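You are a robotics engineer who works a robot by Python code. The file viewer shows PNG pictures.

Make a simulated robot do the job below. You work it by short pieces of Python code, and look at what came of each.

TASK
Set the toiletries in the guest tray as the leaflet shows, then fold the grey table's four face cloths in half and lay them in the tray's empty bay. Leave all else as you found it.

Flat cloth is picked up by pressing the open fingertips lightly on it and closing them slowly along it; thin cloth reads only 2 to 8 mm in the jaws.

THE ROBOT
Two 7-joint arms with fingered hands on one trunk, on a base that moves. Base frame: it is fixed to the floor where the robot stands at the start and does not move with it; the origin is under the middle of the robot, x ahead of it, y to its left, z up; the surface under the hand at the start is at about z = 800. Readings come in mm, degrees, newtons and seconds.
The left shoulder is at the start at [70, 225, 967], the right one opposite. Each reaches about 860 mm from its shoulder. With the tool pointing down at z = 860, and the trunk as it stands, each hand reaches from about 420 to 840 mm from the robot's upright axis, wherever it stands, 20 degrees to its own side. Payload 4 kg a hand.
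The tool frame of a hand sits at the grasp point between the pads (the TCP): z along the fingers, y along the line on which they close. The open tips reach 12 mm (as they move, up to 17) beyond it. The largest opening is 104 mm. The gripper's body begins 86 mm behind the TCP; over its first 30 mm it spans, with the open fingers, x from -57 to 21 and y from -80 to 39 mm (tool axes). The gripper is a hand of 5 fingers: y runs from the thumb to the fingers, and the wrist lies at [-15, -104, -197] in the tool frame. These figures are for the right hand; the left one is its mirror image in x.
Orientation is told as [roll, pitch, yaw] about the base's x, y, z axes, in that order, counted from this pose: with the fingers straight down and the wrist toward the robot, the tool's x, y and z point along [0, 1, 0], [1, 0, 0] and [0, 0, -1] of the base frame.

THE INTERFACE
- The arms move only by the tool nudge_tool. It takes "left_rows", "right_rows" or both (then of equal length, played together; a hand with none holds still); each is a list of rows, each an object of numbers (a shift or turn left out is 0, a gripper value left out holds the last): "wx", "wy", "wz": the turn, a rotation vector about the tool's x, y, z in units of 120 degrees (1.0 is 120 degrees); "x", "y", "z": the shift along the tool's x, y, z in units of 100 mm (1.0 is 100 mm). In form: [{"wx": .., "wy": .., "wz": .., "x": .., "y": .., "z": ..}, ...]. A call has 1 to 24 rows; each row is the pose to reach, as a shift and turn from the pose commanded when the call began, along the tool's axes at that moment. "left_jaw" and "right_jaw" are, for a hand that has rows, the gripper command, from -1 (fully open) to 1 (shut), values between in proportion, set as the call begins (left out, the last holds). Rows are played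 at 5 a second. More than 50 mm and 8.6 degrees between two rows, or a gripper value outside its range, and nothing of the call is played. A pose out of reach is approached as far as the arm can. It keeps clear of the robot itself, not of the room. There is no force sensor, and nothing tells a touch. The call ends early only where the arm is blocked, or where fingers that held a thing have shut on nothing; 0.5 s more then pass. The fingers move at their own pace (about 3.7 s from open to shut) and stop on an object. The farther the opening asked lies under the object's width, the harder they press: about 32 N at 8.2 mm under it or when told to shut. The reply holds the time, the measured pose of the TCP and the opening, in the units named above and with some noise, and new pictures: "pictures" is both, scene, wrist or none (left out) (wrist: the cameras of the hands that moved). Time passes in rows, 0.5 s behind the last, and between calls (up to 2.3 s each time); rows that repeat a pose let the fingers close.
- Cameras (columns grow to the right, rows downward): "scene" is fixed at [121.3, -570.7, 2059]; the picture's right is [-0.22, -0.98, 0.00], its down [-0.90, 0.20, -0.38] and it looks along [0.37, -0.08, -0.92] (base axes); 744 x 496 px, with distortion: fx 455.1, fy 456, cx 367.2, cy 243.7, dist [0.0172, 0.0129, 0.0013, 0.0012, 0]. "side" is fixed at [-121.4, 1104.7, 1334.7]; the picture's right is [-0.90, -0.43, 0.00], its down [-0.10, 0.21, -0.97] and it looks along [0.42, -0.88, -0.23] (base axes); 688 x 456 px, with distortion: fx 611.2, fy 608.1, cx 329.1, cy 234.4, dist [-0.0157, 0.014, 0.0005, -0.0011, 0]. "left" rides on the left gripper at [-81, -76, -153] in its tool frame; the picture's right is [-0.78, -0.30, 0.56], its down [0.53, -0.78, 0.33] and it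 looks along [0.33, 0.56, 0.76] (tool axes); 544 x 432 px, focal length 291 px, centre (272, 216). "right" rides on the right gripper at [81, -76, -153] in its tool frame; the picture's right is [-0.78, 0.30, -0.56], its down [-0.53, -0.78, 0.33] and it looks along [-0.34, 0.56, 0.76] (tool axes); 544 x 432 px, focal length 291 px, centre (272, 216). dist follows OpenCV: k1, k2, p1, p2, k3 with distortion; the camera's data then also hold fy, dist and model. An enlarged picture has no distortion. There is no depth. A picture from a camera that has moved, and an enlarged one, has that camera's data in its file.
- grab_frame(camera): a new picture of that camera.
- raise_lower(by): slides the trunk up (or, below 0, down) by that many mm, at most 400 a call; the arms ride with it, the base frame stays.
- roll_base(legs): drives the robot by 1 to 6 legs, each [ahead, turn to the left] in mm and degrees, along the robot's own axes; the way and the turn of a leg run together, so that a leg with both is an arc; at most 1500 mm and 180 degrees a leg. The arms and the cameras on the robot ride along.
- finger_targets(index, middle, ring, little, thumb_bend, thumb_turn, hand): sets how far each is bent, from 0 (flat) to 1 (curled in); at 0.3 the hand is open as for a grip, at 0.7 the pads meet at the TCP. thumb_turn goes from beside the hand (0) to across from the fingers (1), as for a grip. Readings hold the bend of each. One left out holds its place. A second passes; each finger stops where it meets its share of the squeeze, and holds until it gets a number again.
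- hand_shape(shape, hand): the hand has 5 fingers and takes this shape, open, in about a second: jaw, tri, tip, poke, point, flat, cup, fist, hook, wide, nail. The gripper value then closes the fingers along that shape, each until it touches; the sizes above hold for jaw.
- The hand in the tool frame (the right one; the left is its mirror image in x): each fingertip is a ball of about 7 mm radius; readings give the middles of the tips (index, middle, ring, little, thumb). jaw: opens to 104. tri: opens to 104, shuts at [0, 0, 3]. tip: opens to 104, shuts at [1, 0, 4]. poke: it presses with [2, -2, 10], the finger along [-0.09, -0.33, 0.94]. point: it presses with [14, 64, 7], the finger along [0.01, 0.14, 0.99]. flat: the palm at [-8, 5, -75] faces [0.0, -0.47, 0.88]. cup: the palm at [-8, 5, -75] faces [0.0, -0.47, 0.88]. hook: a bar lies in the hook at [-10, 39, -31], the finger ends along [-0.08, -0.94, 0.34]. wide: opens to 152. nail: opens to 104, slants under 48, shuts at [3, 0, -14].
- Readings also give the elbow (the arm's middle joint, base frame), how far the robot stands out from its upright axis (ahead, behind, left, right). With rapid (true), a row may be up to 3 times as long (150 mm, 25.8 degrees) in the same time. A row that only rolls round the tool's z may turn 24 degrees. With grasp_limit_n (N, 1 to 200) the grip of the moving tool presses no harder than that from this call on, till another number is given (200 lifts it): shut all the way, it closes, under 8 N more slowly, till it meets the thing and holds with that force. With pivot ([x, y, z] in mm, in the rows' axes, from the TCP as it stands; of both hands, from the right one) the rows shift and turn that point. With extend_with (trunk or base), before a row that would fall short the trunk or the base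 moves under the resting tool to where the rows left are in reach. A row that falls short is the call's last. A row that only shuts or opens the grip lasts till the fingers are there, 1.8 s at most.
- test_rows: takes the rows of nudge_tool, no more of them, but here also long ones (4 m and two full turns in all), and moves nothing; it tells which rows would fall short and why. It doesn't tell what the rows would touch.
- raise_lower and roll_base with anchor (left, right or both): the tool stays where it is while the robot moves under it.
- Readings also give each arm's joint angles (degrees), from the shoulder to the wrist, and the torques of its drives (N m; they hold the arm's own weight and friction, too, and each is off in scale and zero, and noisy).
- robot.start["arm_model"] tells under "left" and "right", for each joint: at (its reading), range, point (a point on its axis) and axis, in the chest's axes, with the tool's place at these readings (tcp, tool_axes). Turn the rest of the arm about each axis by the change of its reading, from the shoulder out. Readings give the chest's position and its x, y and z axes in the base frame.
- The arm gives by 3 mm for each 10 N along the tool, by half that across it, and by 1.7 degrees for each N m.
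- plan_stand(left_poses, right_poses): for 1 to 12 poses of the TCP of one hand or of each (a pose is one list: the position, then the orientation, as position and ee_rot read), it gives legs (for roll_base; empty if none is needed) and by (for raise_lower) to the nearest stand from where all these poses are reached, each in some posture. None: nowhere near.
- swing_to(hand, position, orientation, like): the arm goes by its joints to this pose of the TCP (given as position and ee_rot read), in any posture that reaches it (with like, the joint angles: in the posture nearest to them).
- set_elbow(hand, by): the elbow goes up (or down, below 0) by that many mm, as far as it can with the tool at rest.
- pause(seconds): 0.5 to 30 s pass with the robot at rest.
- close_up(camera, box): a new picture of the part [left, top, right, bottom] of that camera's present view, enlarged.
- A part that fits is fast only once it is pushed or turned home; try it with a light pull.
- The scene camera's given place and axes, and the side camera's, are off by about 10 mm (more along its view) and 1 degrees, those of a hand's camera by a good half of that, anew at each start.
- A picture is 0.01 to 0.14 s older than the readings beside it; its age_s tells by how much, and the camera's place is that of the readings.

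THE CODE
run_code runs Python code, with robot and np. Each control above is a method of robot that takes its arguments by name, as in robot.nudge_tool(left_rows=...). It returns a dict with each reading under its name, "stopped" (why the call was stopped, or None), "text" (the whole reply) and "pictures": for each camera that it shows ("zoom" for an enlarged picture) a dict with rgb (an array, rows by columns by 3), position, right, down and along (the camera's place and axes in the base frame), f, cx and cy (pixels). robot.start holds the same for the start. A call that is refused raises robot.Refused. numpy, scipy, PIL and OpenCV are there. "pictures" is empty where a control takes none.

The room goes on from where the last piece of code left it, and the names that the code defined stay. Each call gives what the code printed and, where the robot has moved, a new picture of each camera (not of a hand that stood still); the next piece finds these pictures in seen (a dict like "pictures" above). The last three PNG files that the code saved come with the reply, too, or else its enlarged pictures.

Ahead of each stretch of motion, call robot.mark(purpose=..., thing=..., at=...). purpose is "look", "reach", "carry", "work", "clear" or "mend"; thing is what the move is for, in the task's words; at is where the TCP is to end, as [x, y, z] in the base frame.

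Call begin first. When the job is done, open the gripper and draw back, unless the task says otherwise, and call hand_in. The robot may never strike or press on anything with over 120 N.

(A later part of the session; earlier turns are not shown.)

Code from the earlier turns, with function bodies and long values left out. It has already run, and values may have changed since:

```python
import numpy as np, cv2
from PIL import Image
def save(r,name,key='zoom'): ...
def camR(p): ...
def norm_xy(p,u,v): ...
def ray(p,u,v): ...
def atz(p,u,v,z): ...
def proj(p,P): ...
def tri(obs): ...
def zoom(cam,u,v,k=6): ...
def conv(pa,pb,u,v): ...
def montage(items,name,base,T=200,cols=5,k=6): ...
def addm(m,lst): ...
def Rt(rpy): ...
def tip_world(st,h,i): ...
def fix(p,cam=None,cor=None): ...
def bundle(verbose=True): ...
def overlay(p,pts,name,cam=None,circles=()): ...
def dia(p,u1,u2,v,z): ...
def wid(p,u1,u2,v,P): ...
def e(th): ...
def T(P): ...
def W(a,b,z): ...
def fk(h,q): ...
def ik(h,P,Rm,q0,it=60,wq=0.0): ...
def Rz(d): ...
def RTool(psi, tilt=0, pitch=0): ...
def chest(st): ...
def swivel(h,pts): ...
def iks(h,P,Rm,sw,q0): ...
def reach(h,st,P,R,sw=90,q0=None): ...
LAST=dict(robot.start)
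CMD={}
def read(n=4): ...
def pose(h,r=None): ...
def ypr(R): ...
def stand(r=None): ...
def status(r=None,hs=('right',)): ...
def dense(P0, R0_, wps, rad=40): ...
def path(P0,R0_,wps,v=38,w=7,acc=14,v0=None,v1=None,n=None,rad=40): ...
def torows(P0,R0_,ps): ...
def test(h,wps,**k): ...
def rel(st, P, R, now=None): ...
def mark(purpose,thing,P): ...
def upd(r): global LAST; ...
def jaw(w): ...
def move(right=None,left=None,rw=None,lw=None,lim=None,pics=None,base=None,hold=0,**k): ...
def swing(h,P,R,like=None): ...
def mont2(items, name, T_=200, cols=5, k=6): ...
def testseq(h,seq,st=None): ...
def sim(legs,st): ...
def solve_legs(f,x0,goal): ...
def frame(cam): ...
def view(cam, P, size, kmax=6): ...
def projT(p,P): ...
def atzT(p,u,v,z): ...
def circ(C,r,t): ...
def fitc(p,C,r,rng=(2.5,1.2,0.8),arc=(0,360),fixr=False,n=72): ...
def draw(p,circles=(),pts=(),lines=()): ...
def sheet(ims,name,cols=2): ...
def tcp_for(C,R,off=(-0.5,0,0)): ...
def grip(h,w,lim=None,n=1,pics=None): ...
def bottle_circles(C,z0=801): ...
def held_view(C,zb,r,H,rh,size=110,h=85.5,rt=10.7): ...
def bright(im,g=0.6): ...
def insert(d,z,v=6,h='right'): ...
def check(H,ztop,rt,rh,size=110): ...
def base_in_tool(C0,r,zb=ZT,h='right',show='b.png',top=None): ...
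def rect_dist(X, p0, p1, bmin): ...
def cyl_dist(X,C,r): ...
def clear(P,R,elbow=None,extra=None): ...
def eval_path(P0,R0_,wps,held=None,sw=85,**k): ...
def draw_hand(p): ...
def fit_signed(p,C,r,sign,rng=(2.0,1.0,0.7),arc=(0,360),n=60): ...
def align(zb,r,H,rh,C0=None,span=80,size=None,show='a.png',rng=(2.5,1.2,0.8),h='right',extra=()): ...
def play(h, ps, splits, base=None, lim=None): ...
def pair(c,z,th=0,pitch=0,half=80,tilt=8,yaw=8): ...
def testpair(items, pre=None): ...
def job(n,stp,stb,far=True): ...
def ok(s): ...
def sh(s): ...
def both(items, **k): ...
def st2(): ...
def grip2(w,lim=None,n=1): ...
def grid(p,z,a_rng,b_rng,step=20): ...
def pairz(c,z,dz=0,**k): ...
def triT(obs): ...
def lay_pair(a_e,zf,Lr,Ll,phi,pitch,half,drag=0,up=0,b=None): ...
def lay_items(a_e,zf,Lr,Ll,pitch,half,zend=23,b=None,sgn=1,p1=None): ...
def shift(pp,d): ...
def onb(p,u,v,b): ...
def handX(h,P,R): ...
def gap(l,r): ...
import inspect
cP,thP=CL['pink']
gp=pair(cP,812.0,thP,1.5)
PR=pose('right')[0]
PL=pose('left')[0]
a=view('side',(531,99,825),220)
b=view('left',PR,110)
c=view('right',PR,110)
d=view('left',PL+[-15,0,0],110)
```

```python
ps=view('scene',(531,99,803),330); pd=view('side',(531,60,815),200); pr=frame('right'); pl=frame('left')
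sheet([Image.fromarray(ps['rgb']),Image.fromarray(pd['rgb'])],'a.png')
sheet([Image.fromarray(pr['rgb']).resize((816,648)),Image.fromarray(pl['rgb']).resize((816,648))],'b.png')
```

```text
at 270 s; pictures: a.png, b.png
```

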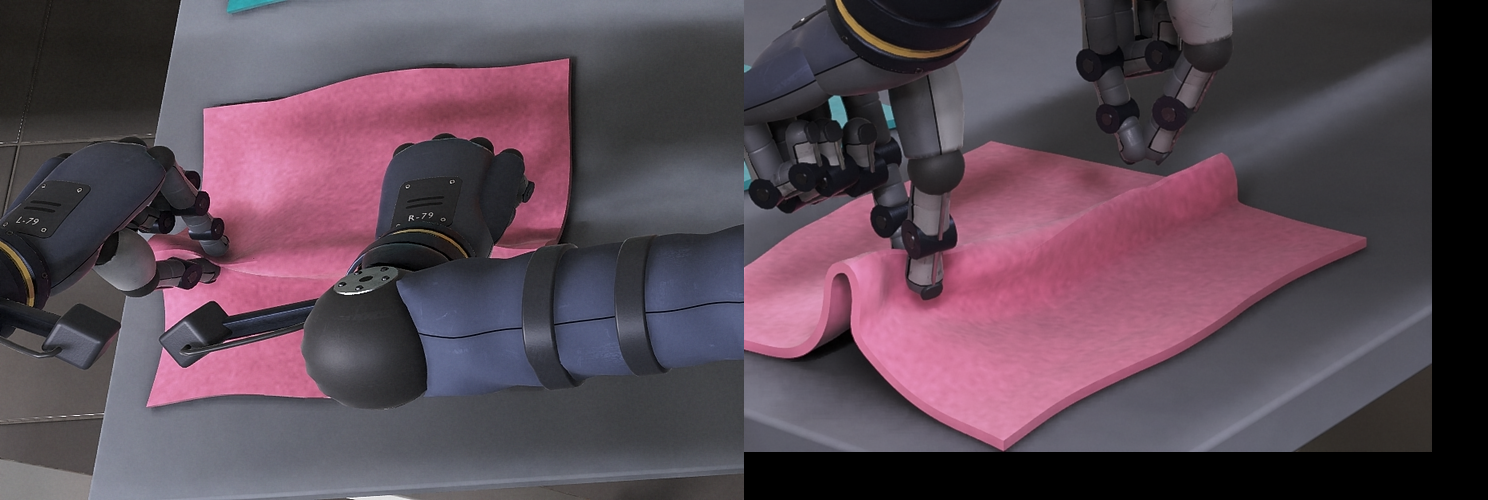

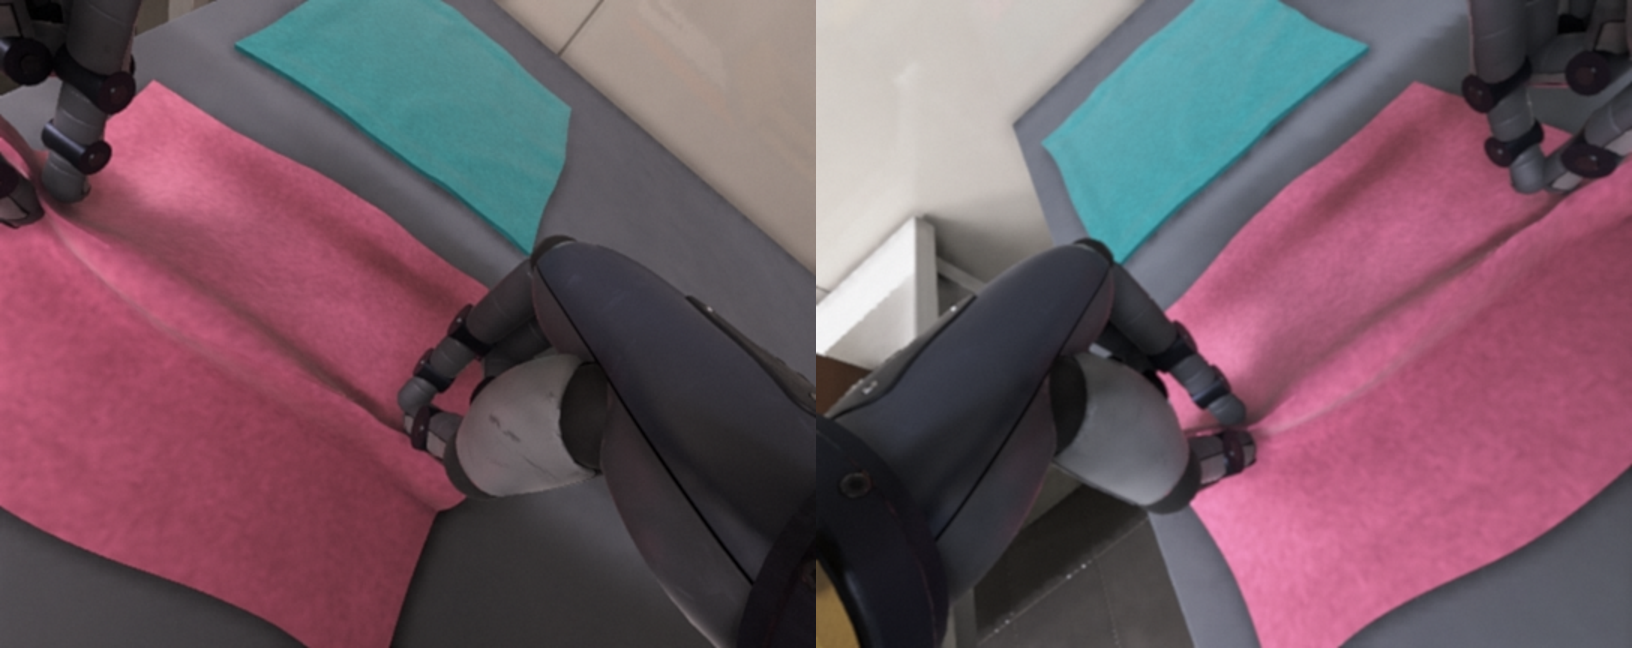

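```python
print('FR',atzT(ps,569,58,804),'FL',atzT(ps,203,108,804),'NL',atzT(ps,147,407,804))
print('side FR',atzT(pd,995-744,142,804),'NR',atzT(pd,1366-744,237,804),'NL',atzT(pd,1003-744,442,804))
print('crest R end',onb(pd,1224-744,153,-20),onb(pd,1224-744,153,-15), 'foot',atzT(pd,1239-744,203,806))
print('crest L end',onb(pd,840-744,261,228))
print('scene crest right',atzT(ps,560,243,826), atzT(ps,500,245,824))
print('right tips', onb(pd,1143-744,158,19.8))
print('rightcam crest',atzT(pr,385/1.5,425/1.5,824),atzT(pr,440/1.5,510/1.5,806),'leftcam crest',atzT(pl,(1550-816)/1.5,207/1.5,824))
```

```text
FR [656.1 -19.9 804. ] FL [635.4 224.7 804. ] NL [437.  226.6 804. ]
side FR [654.4 -21.1 804. ] NR [438.4 -23.9 804. ] NL [438.1 226.7 804. ]
crest R end [514.5 -20.  828.8] [510.8 -15.  831.2] foot [506.5 -20.5 806. ]
crest L end [519.4 228.  859.7]
scene crest right [522.2 -35.7 826. ] [523.7   3.9 824. ]
right tips [530.6  19.8 835.4]
rightcam crest [523.3  23.6 824. ] [509.2 -23.8 806. ] leftcam crest [525.3  17.2 824. ]
at 270 s; pictures: none, as the robot has not moved
```

```python
pe=view('side',(535,226,825),170)
Image.fromarray(pe['rgb']).resize((1376,912),Image.BICUBIC).save('a.png')
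```

```text
at 270 s; pictures: a.png
```

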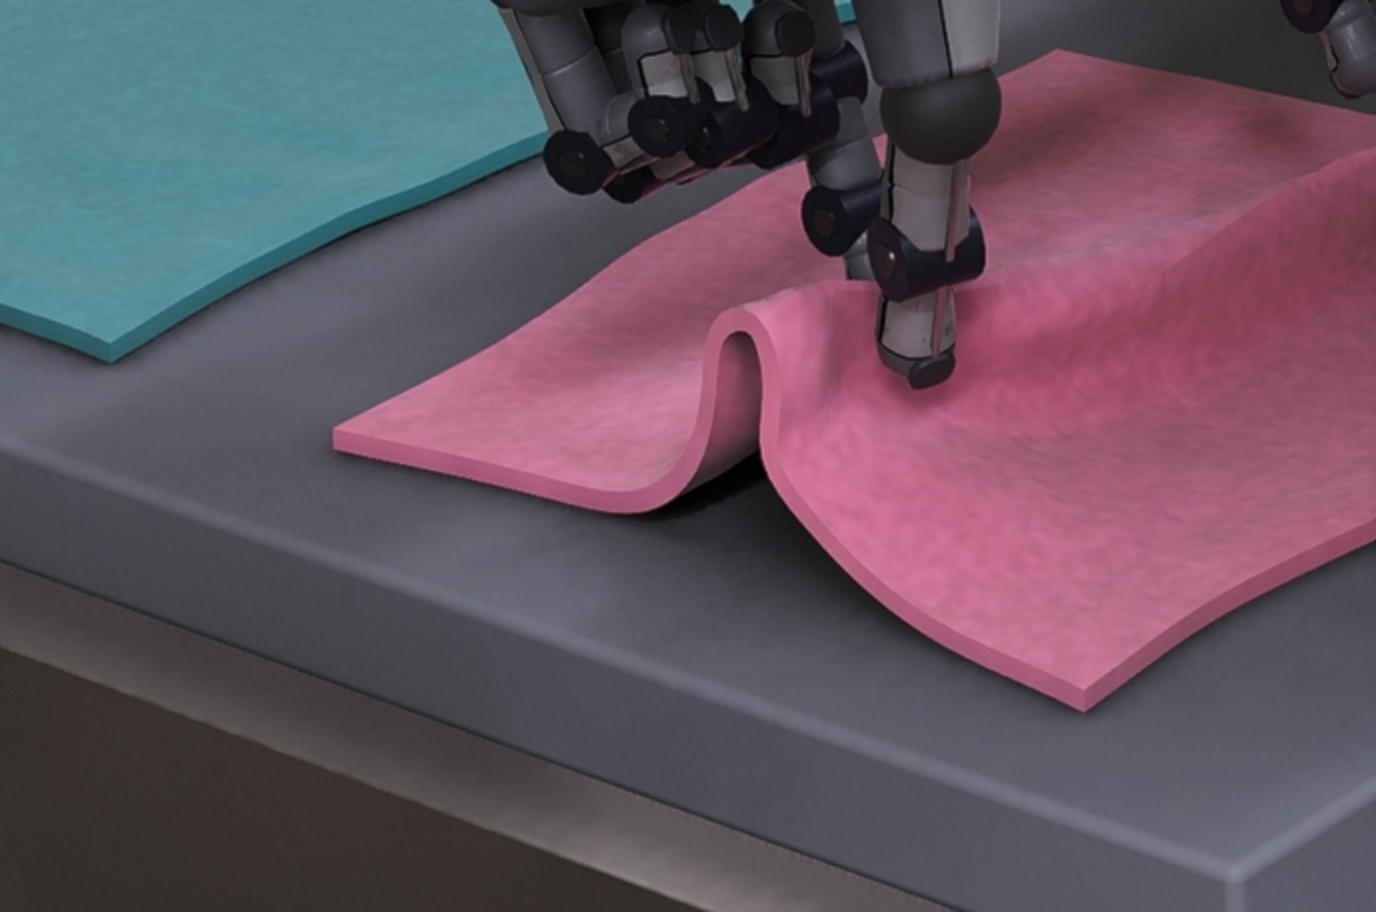

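```python
far=[(334,440),(450,466),(560,493),(630,503),(670,487),(698,440),(708,390),(716,340),(738,318)]
near=[(738,318),(760,340),(769,390),(772,460),(810,525),(870,583),(950,636),(1085,700)]
for bb in (224,228,234):
    A=np.array([onb(pe,u/2,v/2,bb) for u,v in far]); B=np.array([onb(pe,u/2,v/2,bb) for u,v in near])
    print(bb,np.linalg.norm(np.diff(A,axis=0),axis=1).sum(),np.linalg.norm(np.diff(B,axis=0),axis=1).sum(),A[0],A[-1],B[-1])
print(triT([(pe,738/2,308/2),(ps,152,240)]))
```

```text
224 139.09168973392883 114.00460136139856 [635.1 224.  801.6] [523.3 224.  854.3] [439.9 224.  799.7]
228 138.43124325507188 113.46327543684714 [630.7 228.  804.1] [519.4 228.  856.7] [436.5 228.  802.3]
234 137.44057353678636 112.65128655001996 [624.1 234.  808. ] [513.5 234.  860.1] [431.2 234.  806.2]
(array([533.5, 213.6, 850.4]), [0.2, 0.2])
at 270 s; pictures: none, as the robot has not moved
```

```python
fl=pair(cP,812.0,thP,-0.5)
flR=(np.array([520.5,19.5,812.0]),fl['right'][1])
mark('mend','pink face cloth',flR[0])
r=move(left=[(fl['left'][0]+[0,0,6],fl['left'][1])],right=[(np.array([520.5,19.5,843]),fl['right'][1])],base=dict(CMD),rw=36,v=8,n=5)
print(r['right_width'])
r=move(left=[fl['left']],right=[flR],base=dict(CMD),v=10,v1=2,acc=5)
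st2()
a=view('side',(531,99,815),230); c=view('right',pose('right')[0],130)
sheet([Image.fromarray(x['rgb']) for x in (a,c)],'a.png')
```

```text
34.2
t 272.5 stopped: None stand [  96.1 -228.    -1.9 1178.8]
  left [534.8 178.2 814.3] rpy [ -7.9   0.4 -10.9] w 0.4 q [ 61.  92. -95. 110.  75. -22.  18.] elbow [ 193.  325. 1173.]
  right [519.9  19.8 814.1] rpy [8.1 0.2 5. ] w 34.7 q [ 60. -18. -95.  77.  25. -82.  96.] elbow [ 430. -341. 1026.]
    left dz to command 2.3 tips [[-3.9, -8.3, -0.4], [9.2, -2.2, -58.1], [0.2, -22.6, 2.8]]
    right dz to command 2.1 tips [[-0.7, 25.3, 4.0], [-8.4, -4.4, -47.0], [-0.2, -24.7, 2.9]]
at 272 s; pictures: scene, right, left, side, a.png
```

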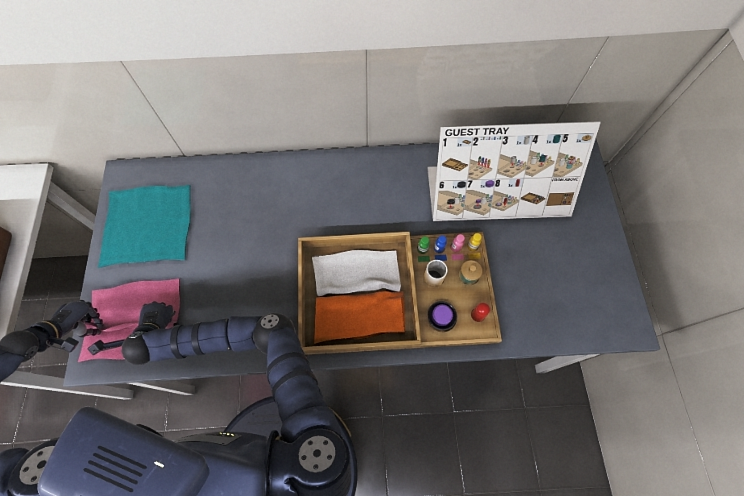

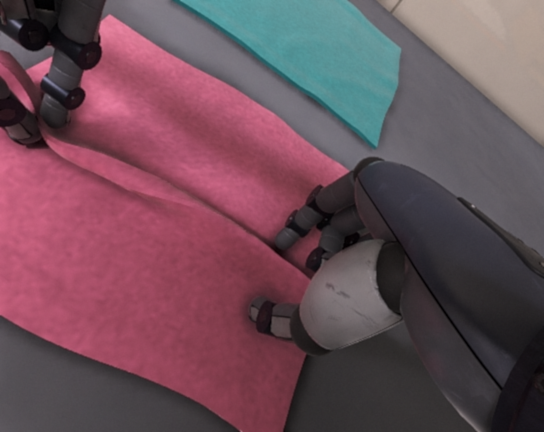

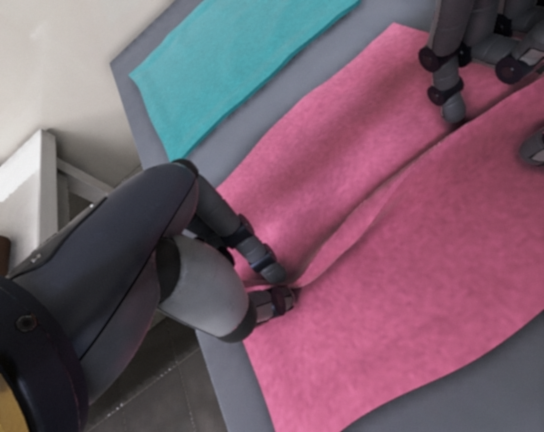

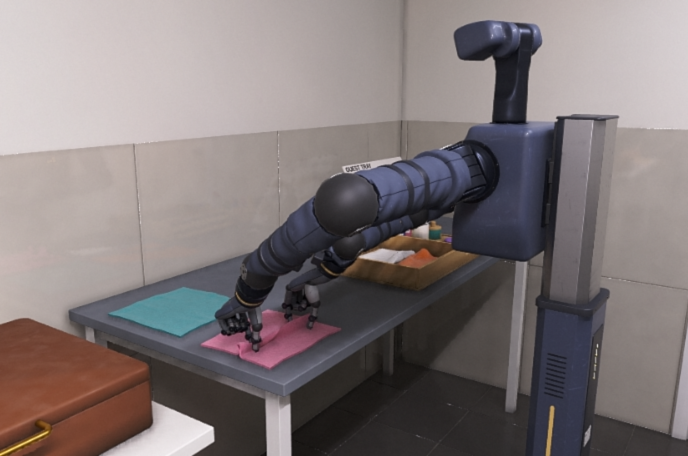

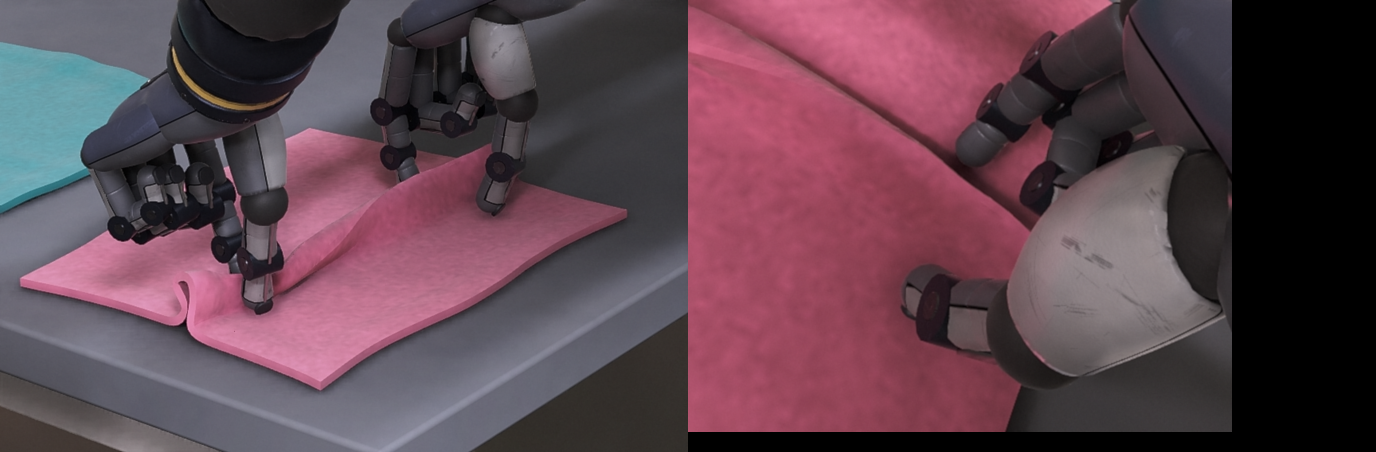

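```python
r=upd(robot.nudge_tool(left_rows=[dict(x=0.)]*2,right_rows=[dict(x=0.)]*2,left_jaw=jaw(64),right_jaw=jaw(72)))
st2()
pe=view('side',(531,99,815),230); ps=view('scene',(531,99,803),330)
sheet([Image.fromarray(x['rgb']) for x in (pe,ps)],'a.png')
```

```text
t 274.3 stopped: None stand [  96.8 -227.2   -1.9 1178.6]
  left [535.  178.9 811.6] rpy [ -7.9   0.4 -10.9] w 30.1 q [ 61.  92. -95. 110.  75. -21.  18.] elbow [ 194.  325. 1172.]
  right [520.3  20.3 813.2] rpy [8.  0.4 5. ] w 25.2 q [ 60. -18. -95.  77.  25. -82.  96.] elbow [ 430. -341. 1026.]
    left dz to command -0.4 tips [[-2.1, 9.4, 0.5], [8.9, -3.9, -52.1], [-1.0, -14.4, 0.1]]
    right dz to command 1.2 tips [[1.4, 13.0, 2.0], [-7.1, -4.3, -56.1], [1.0, -17.9, 1.6]]
at 275 s; pictures: scene, right, left, side, a.png
```

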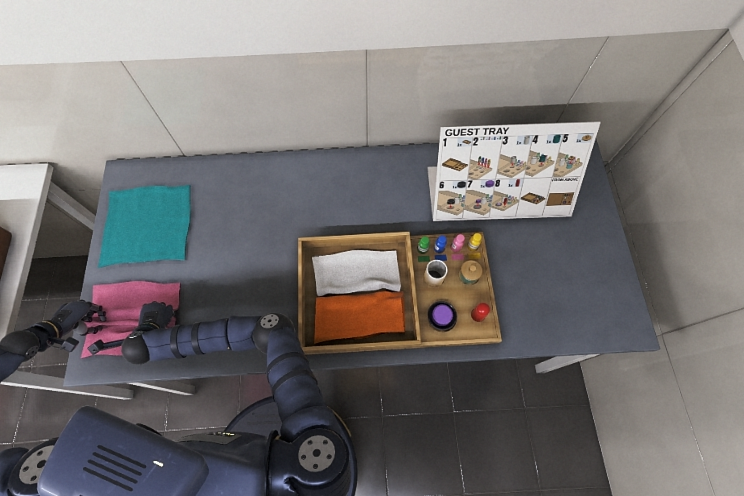

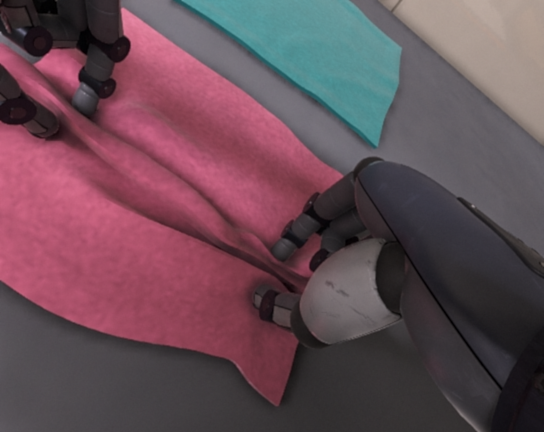

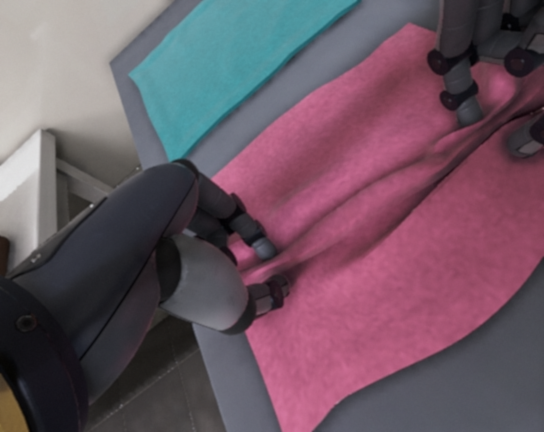

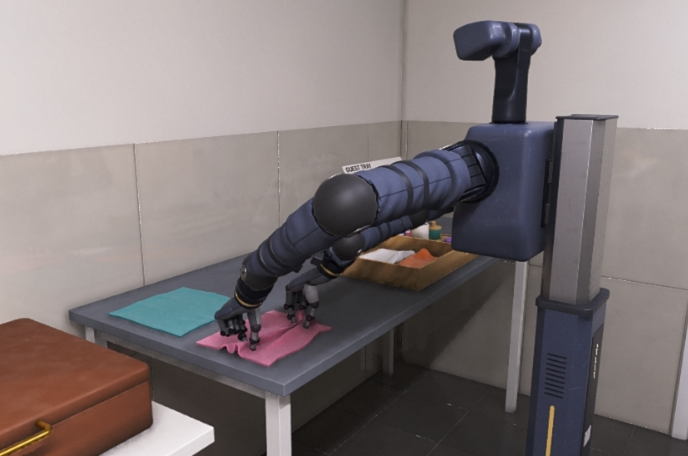

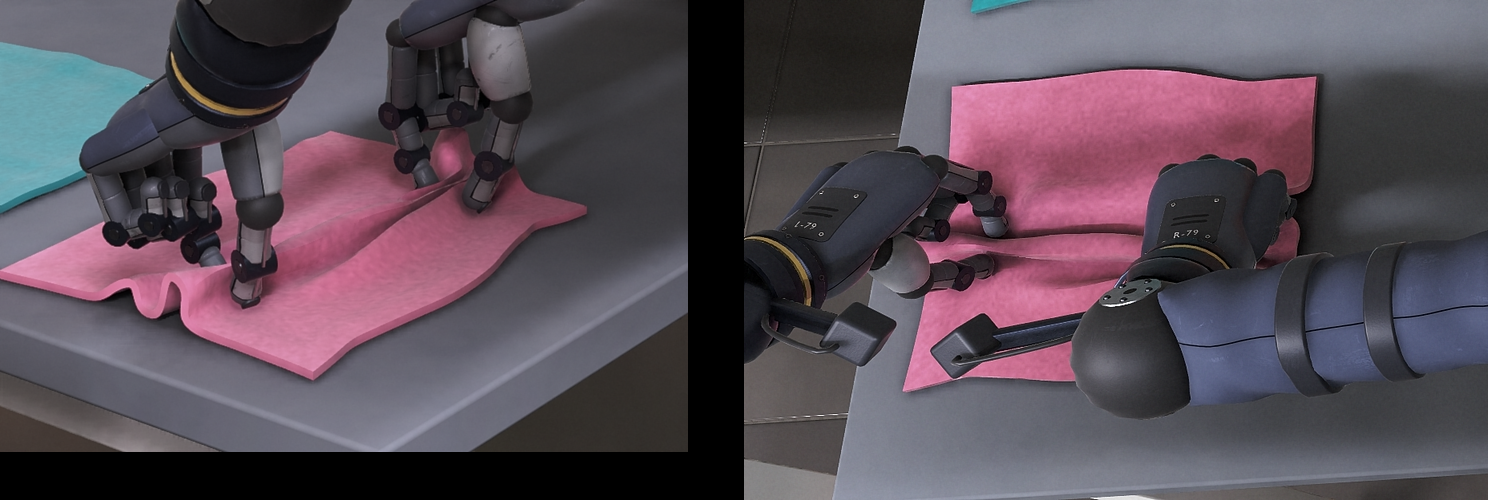

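```python
r=robot.grab_frame(camera='right'); print(r['text'][:1500])
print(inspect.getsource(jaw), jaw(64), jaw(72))
print(LAST['text'][:900])
PR=pose('right')[0]; PL=pose('left')[0]
a=view('left',PR,130); b=view('right',PL,130); c=view('right',PR,130); d=view('left',PL,130)
sheet([Image.fromarray(x['rgb']) for x in (a,b,c,d)],'a.png')
```

```text
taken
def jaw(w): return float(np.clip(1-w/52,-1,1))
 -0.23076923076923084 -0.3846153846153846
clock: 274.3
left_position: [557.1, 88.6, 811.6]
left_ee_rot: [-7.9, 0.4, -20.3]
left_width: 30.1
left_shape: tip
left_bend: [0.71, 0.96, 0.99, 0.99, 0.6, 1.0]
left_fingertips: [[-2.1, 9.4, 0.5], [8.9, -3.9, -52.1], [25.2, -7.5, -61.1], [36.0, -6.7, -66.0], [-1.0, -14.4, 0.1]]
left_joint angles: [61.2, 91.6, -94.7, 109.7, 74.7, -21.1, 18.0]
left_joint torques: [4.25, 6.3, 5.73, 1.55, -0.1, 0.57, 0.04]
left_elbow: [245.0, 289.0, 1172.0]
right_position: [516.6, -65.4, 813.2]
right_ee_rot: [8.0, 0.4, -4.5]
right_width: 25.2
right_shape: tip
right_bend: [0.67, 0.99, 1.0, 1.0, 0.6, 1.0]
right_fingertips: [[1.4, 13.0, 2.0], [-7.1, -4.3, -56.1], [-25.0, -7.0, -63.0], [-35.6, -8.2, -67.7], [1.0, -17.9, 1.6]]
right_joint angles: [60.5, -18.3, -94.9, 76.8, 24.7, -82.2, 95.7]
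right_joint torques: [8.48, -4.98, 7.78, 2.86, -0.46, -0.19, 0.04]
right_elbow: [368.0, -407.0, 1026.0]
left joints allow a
at 275 s; pictures: a.png
```

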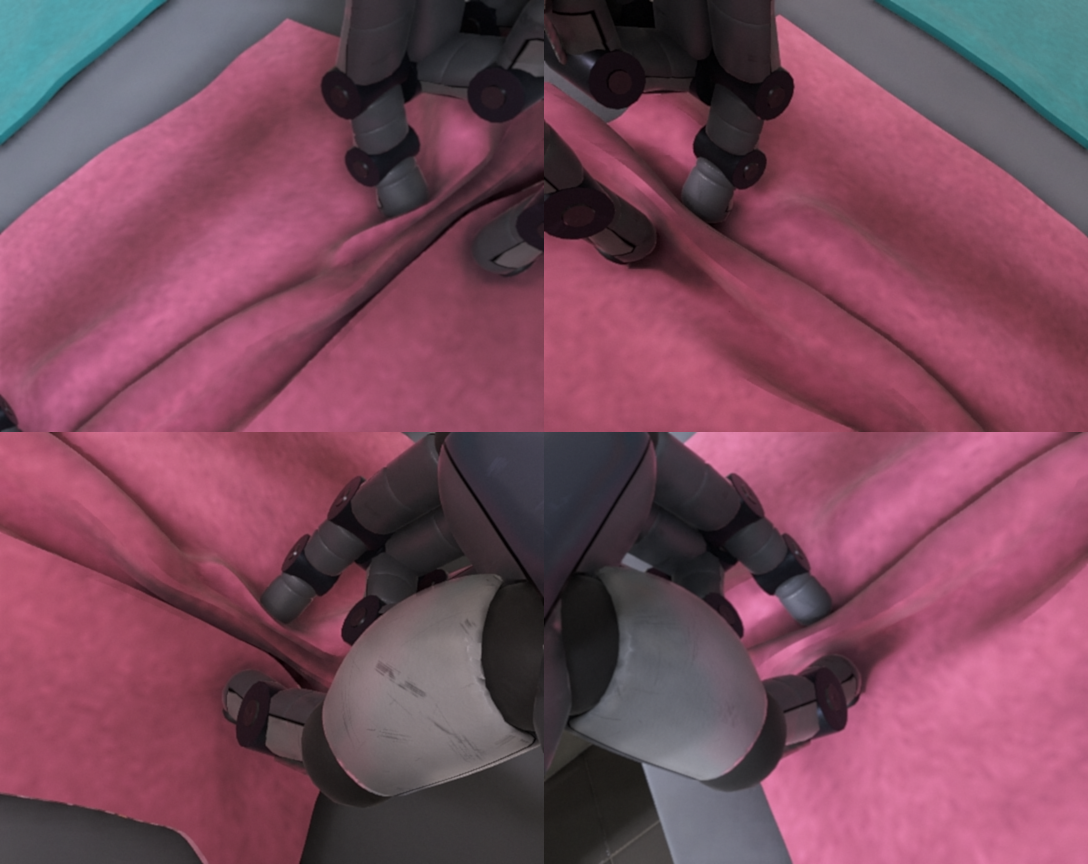

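```python
upl=pair(cP+[6,0],846,thP,10)
upl['right']=(np.array([536,19.5,846.]),upl['right'][1])
mark('mend','pink face cloth',upl['right'][0])
r=move(left=[(CMD['left'][0]+[0,0,15],CMD['left'][1],8),upl['left']],right=[(CMD['right'][0]+[0,0,15],CMD['right'][1],8),upl['right']],base=dict(CMD),v=12,acc=6)
st2()
pe=view('side',(531,99,815),230); ps=view('scene',(531,99,803),330)
sheet([Image.fromarray(x['rgb']) for x in (pe,ps)],'a.png')
```

```text
t 276.1 stopped: None stand [  97.1 -227.3   -1.9 1179.1]
  left [541.7 178.9 846.2] rpy [ -6.3  -9.9 -11. ] w 61.9 q [ 63.  97. -97. 115.  58. -12.  31.] elbow [ 167.  326. 1186.]
  right [535.3  20.2 845.7] rpy [ 6.5 -9.6  5. ] w 70.9 q [ 64. -19. -98.  80.  18. -86.  99.] elbow [ 436. -337. 1042.]
    left dz to command 0.2 tips [[0.0, 38.6, 4.4], [9.8, -3.8, -47.7], [0.4, -40.0, 3.2]]
    right dz to command -0.3 tips [[0.1, 42.3, 4.0], [-8.8, -4.0, -46.6], [0.0, -44.7, 2.8]]
at 276 s; pictures: scene, right, left, side, a.png
```

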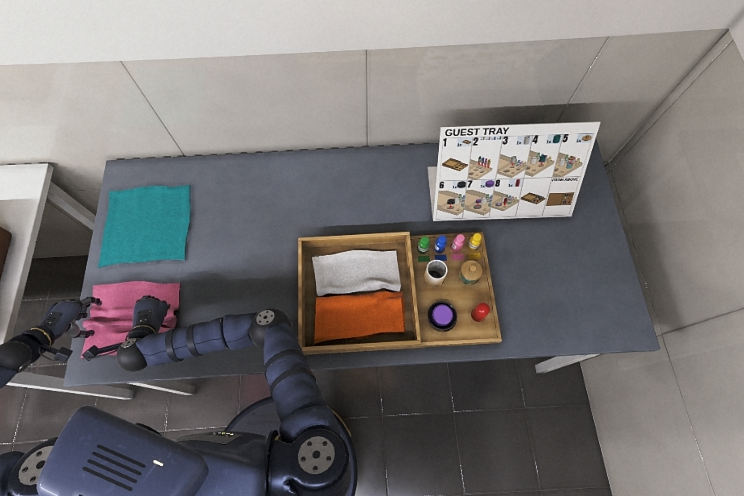

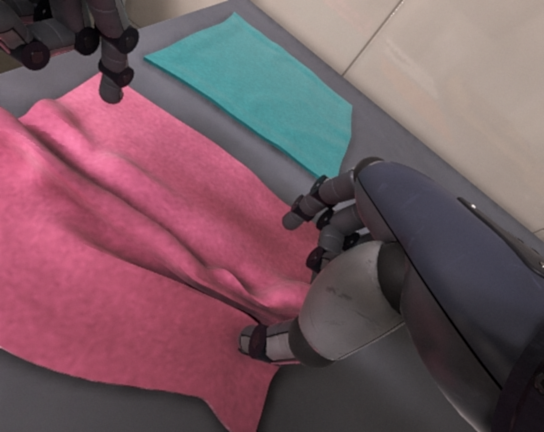

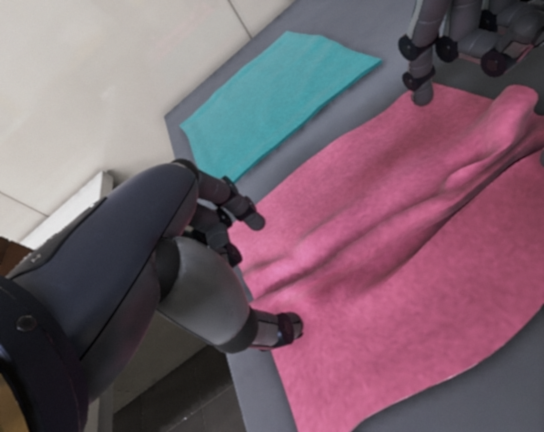

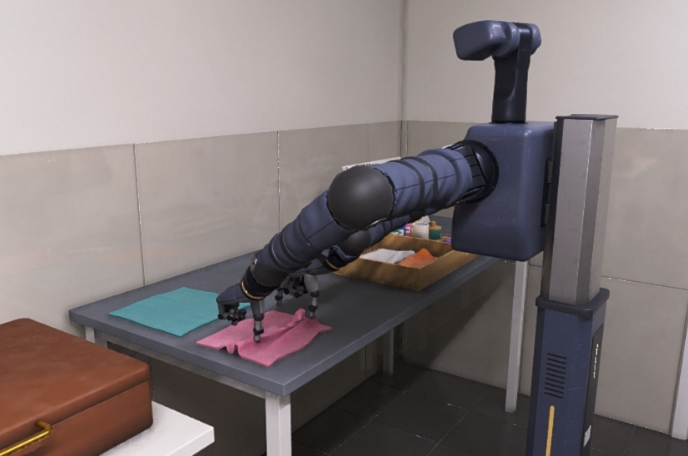

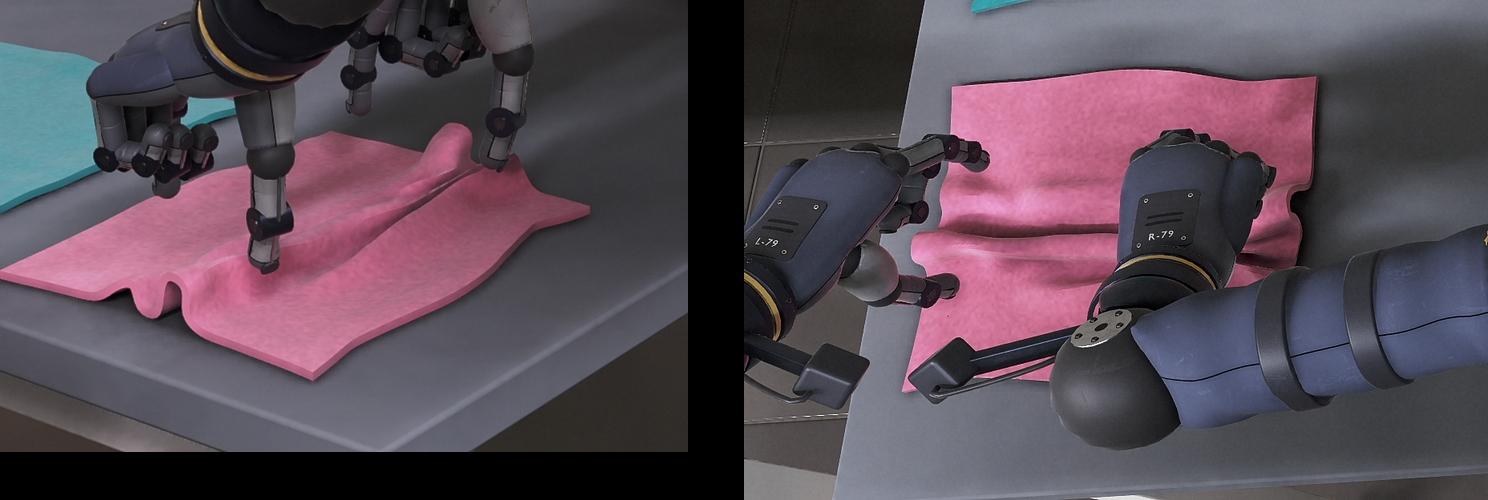

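```python
print('FL',atzT(ps,208,86,804),'FR',atzT(ps,572,76,804),'Fmid',atzT(ps,400,68,804),atzT(ps,510,80,804),'NL',atzT(ps,159,391,804))
print('side NR',atzT(pe,590,206,804),[atzT(pe,u,v,804) for u,v in [(545,222),(520,240),(460,288),(350,342),(313,373)]])
pr=frame('right'); print([atzT(pr,u,v,804) for u,v in [(200,398),(130,387),(50,372),(235,428)]], 'ridge foot',[atzT(pr,u,v,806) for u,v in [(250,312),(200,290),(150,258)]])
for h in ('left','right'):
    P,R=pose(h); print(h,[P+R@np.array(LAST[h+'_fingertips'][i]) for i in (0,4)])
```

```text
FL [650.9 223.9 804. ] FR [643.  -23.2 804. ] Fmid [655.9  94.8 804. ] [642.7  18.7 804. ] NL [446.7 220.8 804. ]
side NR [456.9 -16.4 804. ] [array([463.7,  15.1, 804. ]), array([460.4,  41.9, 804. ]), array([449.2, 107.2, 804. ]), array([454.2, 185.8, 804. ]), array([447. , 220.9, 804. ])]
[array([465.6,  22.4, 804. ]), array([455.8,  59.1, 804. ]), array([447.1,  95.1, 804. ]), array([460.6,  -3.4, 804. ])] ridge foot [array([524.3,  14.1, 806. ]), array([519.4,  52.4, 806. ]), array([520.7,  91. , 806. ])]
left [array([579.7, 171. , 848.5]), array([503.5, 186.3, 836.1])]
right [array([577.4,  24.4, 848.8]), array([491.8,  16.6, 835.5])]
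at 276 s; pictures: none, as the robot has not moved
```

```python
upd(robot.hand_shape(shape='tri',hand='left')); upd(robot.hand_shape(shape='tri',hand='right'))
st2()
pq=pair(cP,0,thP,12)
def thumb_at(h,P): 
    R=pq[h][1]; return (np.array(P,float)-R@np.array(LAST[h+'_fingertips'][4]),R)
d0={'left':thumb_at('left',(494,182,809.8)),'right':thumb_at('right',(493,18,809.8))}
d1={'left':thumb_at('left',(441,183,809.8)),'right':thumb_at('right',(420,19,809.8))}
print(d0,d1,gap(d0['left'],d0['right']),gap(d1['left'],d1['right']))
print(testpair([(None,d0),(None,d1)]))
```

```text
t 277.9 stopped: None stand [  97.2 -227.1   -1.9 1179.1]
  left [541.7 179.1 845.9] rpy [ -6.3  -9.8 -10.9] w 97.9 q [ 63.  97. -97. 115.  58. -12.  31.] elbow [ 167.  326. 1186.]
  right [535.5  20.5 845.9] rpy [ 6.5 -9.7  5.2] w 93.1 q [ 64. -19. -98.  80.  18. -86.  99.] elbow [ 436. -337. 1043.]
    left dz to command -0.1 tips [[-8.9, 59.2, 3.2], [9.1, 59.8, 3.8], [-0.2, -58.9, 1.0]]
    right dz to command -0.1 tips [[9.4, 56.9, 2.4], [-8.9, 52.6, 3.8], [-0.2, -59.3, 2.4]]
{'left': (array([550.4, 171.2, 822.9]), array([[ 0.2,  1. ,  0.2],
       [ 1. , -0.2, -0.1],
       [-0.1,  0.2, -1. ]])), 'right': (array([550.3,  23.2, 824.4]), array([[-0.1,  1. ,  0.2],
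       [ 1. ,  0.1,  0.1],
       [ 0.1,  0.2, -1. ]]))} {'left': (array([497.4, 172.2, 822.9]), array([[ 0.2,  1. ,  0.2],
       [ 1. , -0.2, -0.1],
       [-0.1,  0.2, -1. ]])), 'right': (array([477.3,  24.2, 824.4]), array([[-0.1,  1. ,  0.2],
       [ 1. ,  0.1,  0.1],
       [ 0.1,  0.2, -1. ]]))} 6.379777879188701 8.386299694248208
right hand would fall short: row 1, 2 (row 1: the arm would meet the robot's body; short by 23.0 mm and 2.0 degrees; no clear posture reaches the last pose from here; it does with the base -100.0 mm ahead and 0.0 to the left and t
at 278 s; pictures: scene, right, left, side
```

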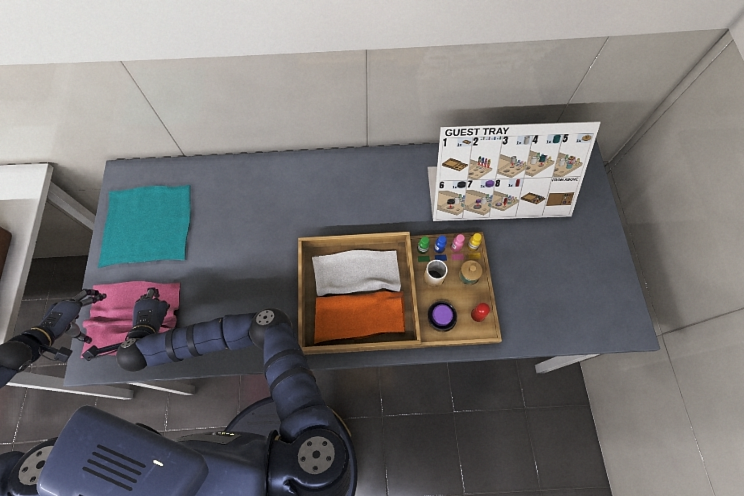

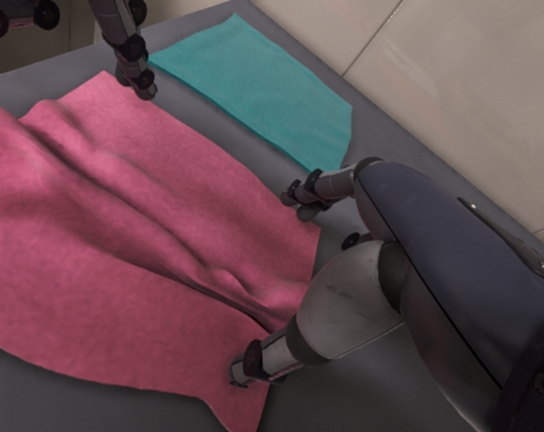

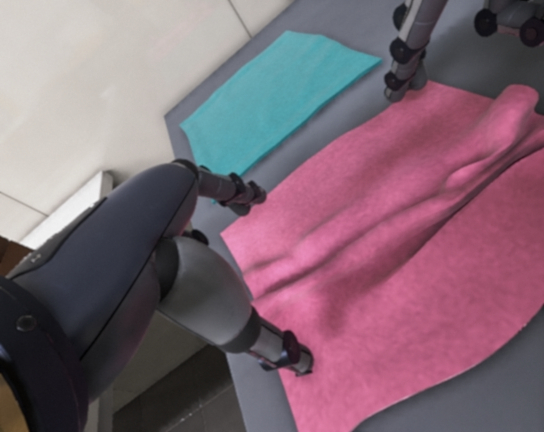

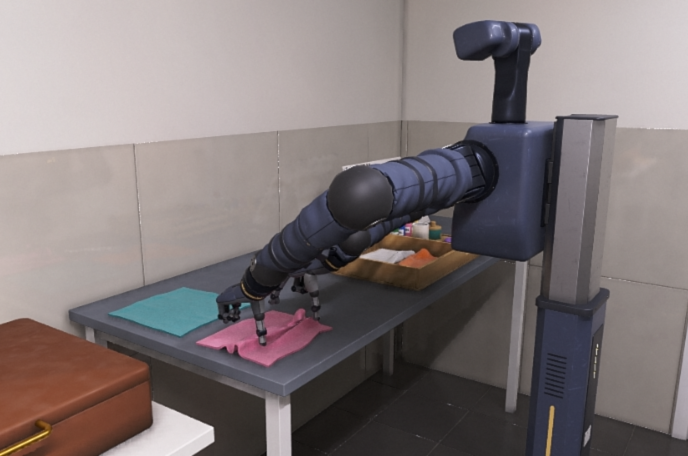

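```python
def thumb_at(h,P): 
    R=pq[h][1]; return (np.array(P,float)-R@np.array([0,-60,2.]),R)
for bl,br in ((196,8),(200,4)):
    d0={'left':thumb_at('left',(492,bl,809.8)),'right':thumb_at('right',(492,br,809.8))}
    d1={'left':thumb_at('left',(439,bl+1,809.8)),'right':thumb_at('right',(420,br,809.8))}
    print(d0['left'][0],d0['right'][0],gap(d0['left'],d0['right']),gap(d1['left'],d1['right']))
    print(testpair([(None,d0),(None,d1)]))
```

```text
[549.3 185.  824.1] [550.1  13.1 824.1] 30.171609725988645 32.073006301798316
right hand would fall short: row 2 (row 2: the arm would meet the robot's body; short by 36.0 mm and 0.0 degrees; no clear posture reaches the last pose from here; it does with the base -100.0 mm ahead and 0.0 to the left; it does
[549.3 189.  824.1] [550.1   9.1 824.1] 38.146724696506055 39.96076190301898
right hand would fall short: row 2 (row 2: the arm would meet the robot's body; short by 24.0 mm and 0.0 degrees; the last pose is in reach with the trunk moved by -200.0 mm; with extend_with the robot looks for a place from which
at 280 s; pictures: scene, right, side
```

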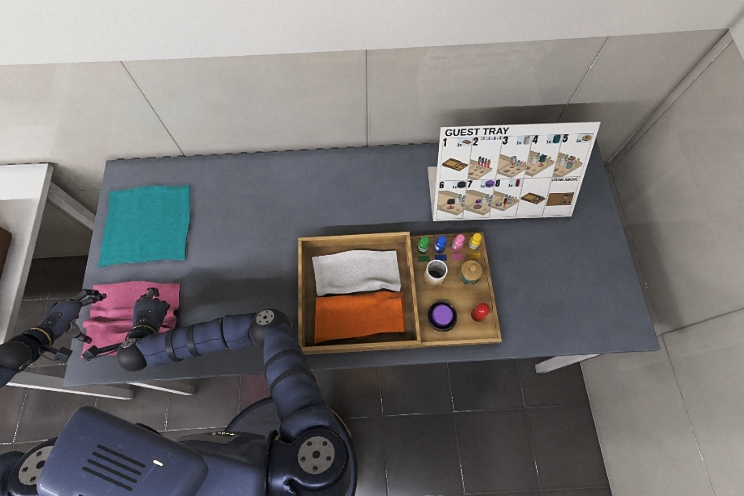

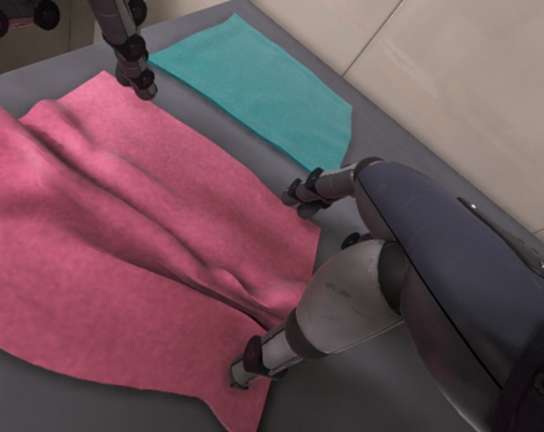

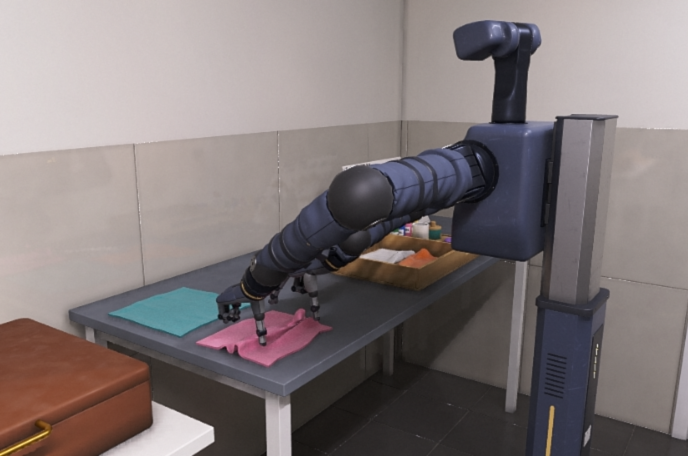

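```python
for yw in (14,20,28):
    pq=pair(cP,0,0,12,yaw=yw); pq['left']=pair(cP,0,thP,12)['left']
    d0={'left':thumb_at('left',(492,194,809.8)),'right':thumb_at('right',(492,10,809.8))}
    d1={'left':thumb_at('left',(439,195,809.8)),'right':thumb_at('right',(420,10,809.8))}
    print(yw,d0['left'][0],d0['right'][0],gap(d0['left'],d0['right']),gap(d1['left'],d1['right']))
    print(testpair([(None,d0),(None,d1)]))
```

```text
14 [549.3 183.  824.1] [548.6  24.2 823.9] 33.14033432226158 37.16432322908578
every row is in reach
20 [549.3 183.  824.1] [546.8  30.3 823.5] 37.83692758352778 42.89440918248951
every row is in reach
28 [549.3 183.  824.1] [543.5  37.9 822.8] 45.2727037318909 51.306968661699045
every row is in reach
at 282 s; pictures: scene, side
```

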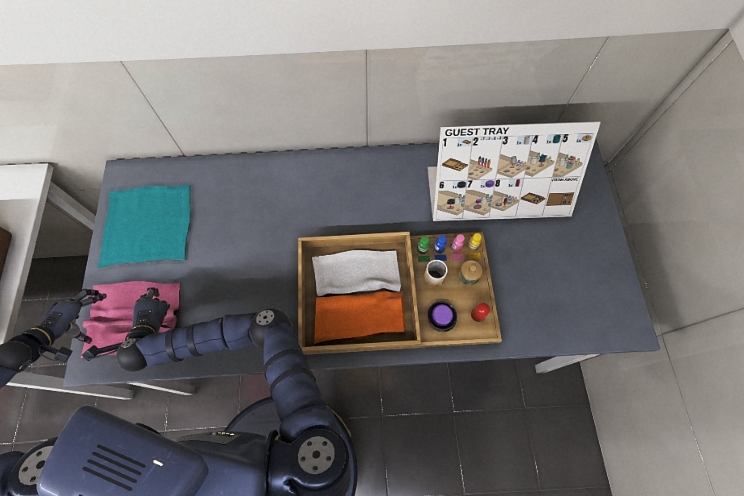

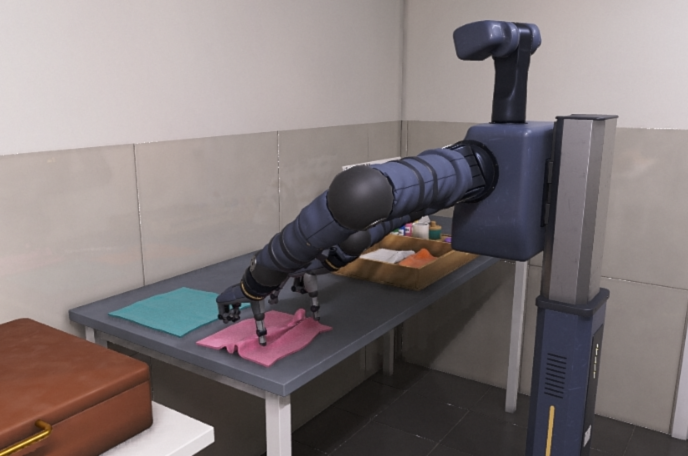

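```python
pq=pair(cP,0,0,12,yaw=16); pq['left']=pair(cP,0,thP,12)['left']
d0={'left':thumb_at('left',(492,194,809.8)),'right':thumb_at('right',(492,10,809.8))}
d1={'left':thumb_at('left',(439,195,809.8)),'right':thumb_at('right',(420,10,809.8))}
mark('mend','pink face cloth',d1['right'][0])
r=both([(shift(d0,(0,0,8)),5),(d0,)],base=dict(CMD),v=12,v1=2,acc=6)
st2()
dzs={h:pose(h)[0][2]-CMD[h][0][2] for h in ('left','right')}
if all(0.6<v<3 for v in dzs.values()):
    r=both([(d1,)],base=dict(CMD),v=11,v0=4,v1=3,acc=5); st2()
pe=view('side',(531,99,815),230); ps=view('scene',(531,99,803),330)
sheet([Image.fromarray(x['rgb']) for x in (pe,ps)],'a.png')
```

```text
t 283.7 stopped: None stand [  96.9 -227.5   -1.9 1178.8]
  left [549.1 182.7 824.1] rpy [ -6.  -11.8 -11. ] w 97.9 q [  68.   94. -106.  111.   39.   -7.   48.] elbow [ 179.  326. 1176.]
  right [547.8  26.7 824.5] rpy [  4.6 -11.3  16.4] w 101.2 q [ 58. -16. -94.  78.  11. -76.  85.] elbow [ 426. -353. 1011.]
    left dz to command 0.0 tips [[-8.9, 59.2, 3.2], [9.1, 59.8, 3.8], [0.1, -60.2, 0.9]]
    right dz to command 0.8 tips [[9.2, 58.6, 3.3], [-8.7, 59.3, 4.4], [0.2, -59.9, 2.0]]
at 284 s; pictures: scene, right, left, side, a.png
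```

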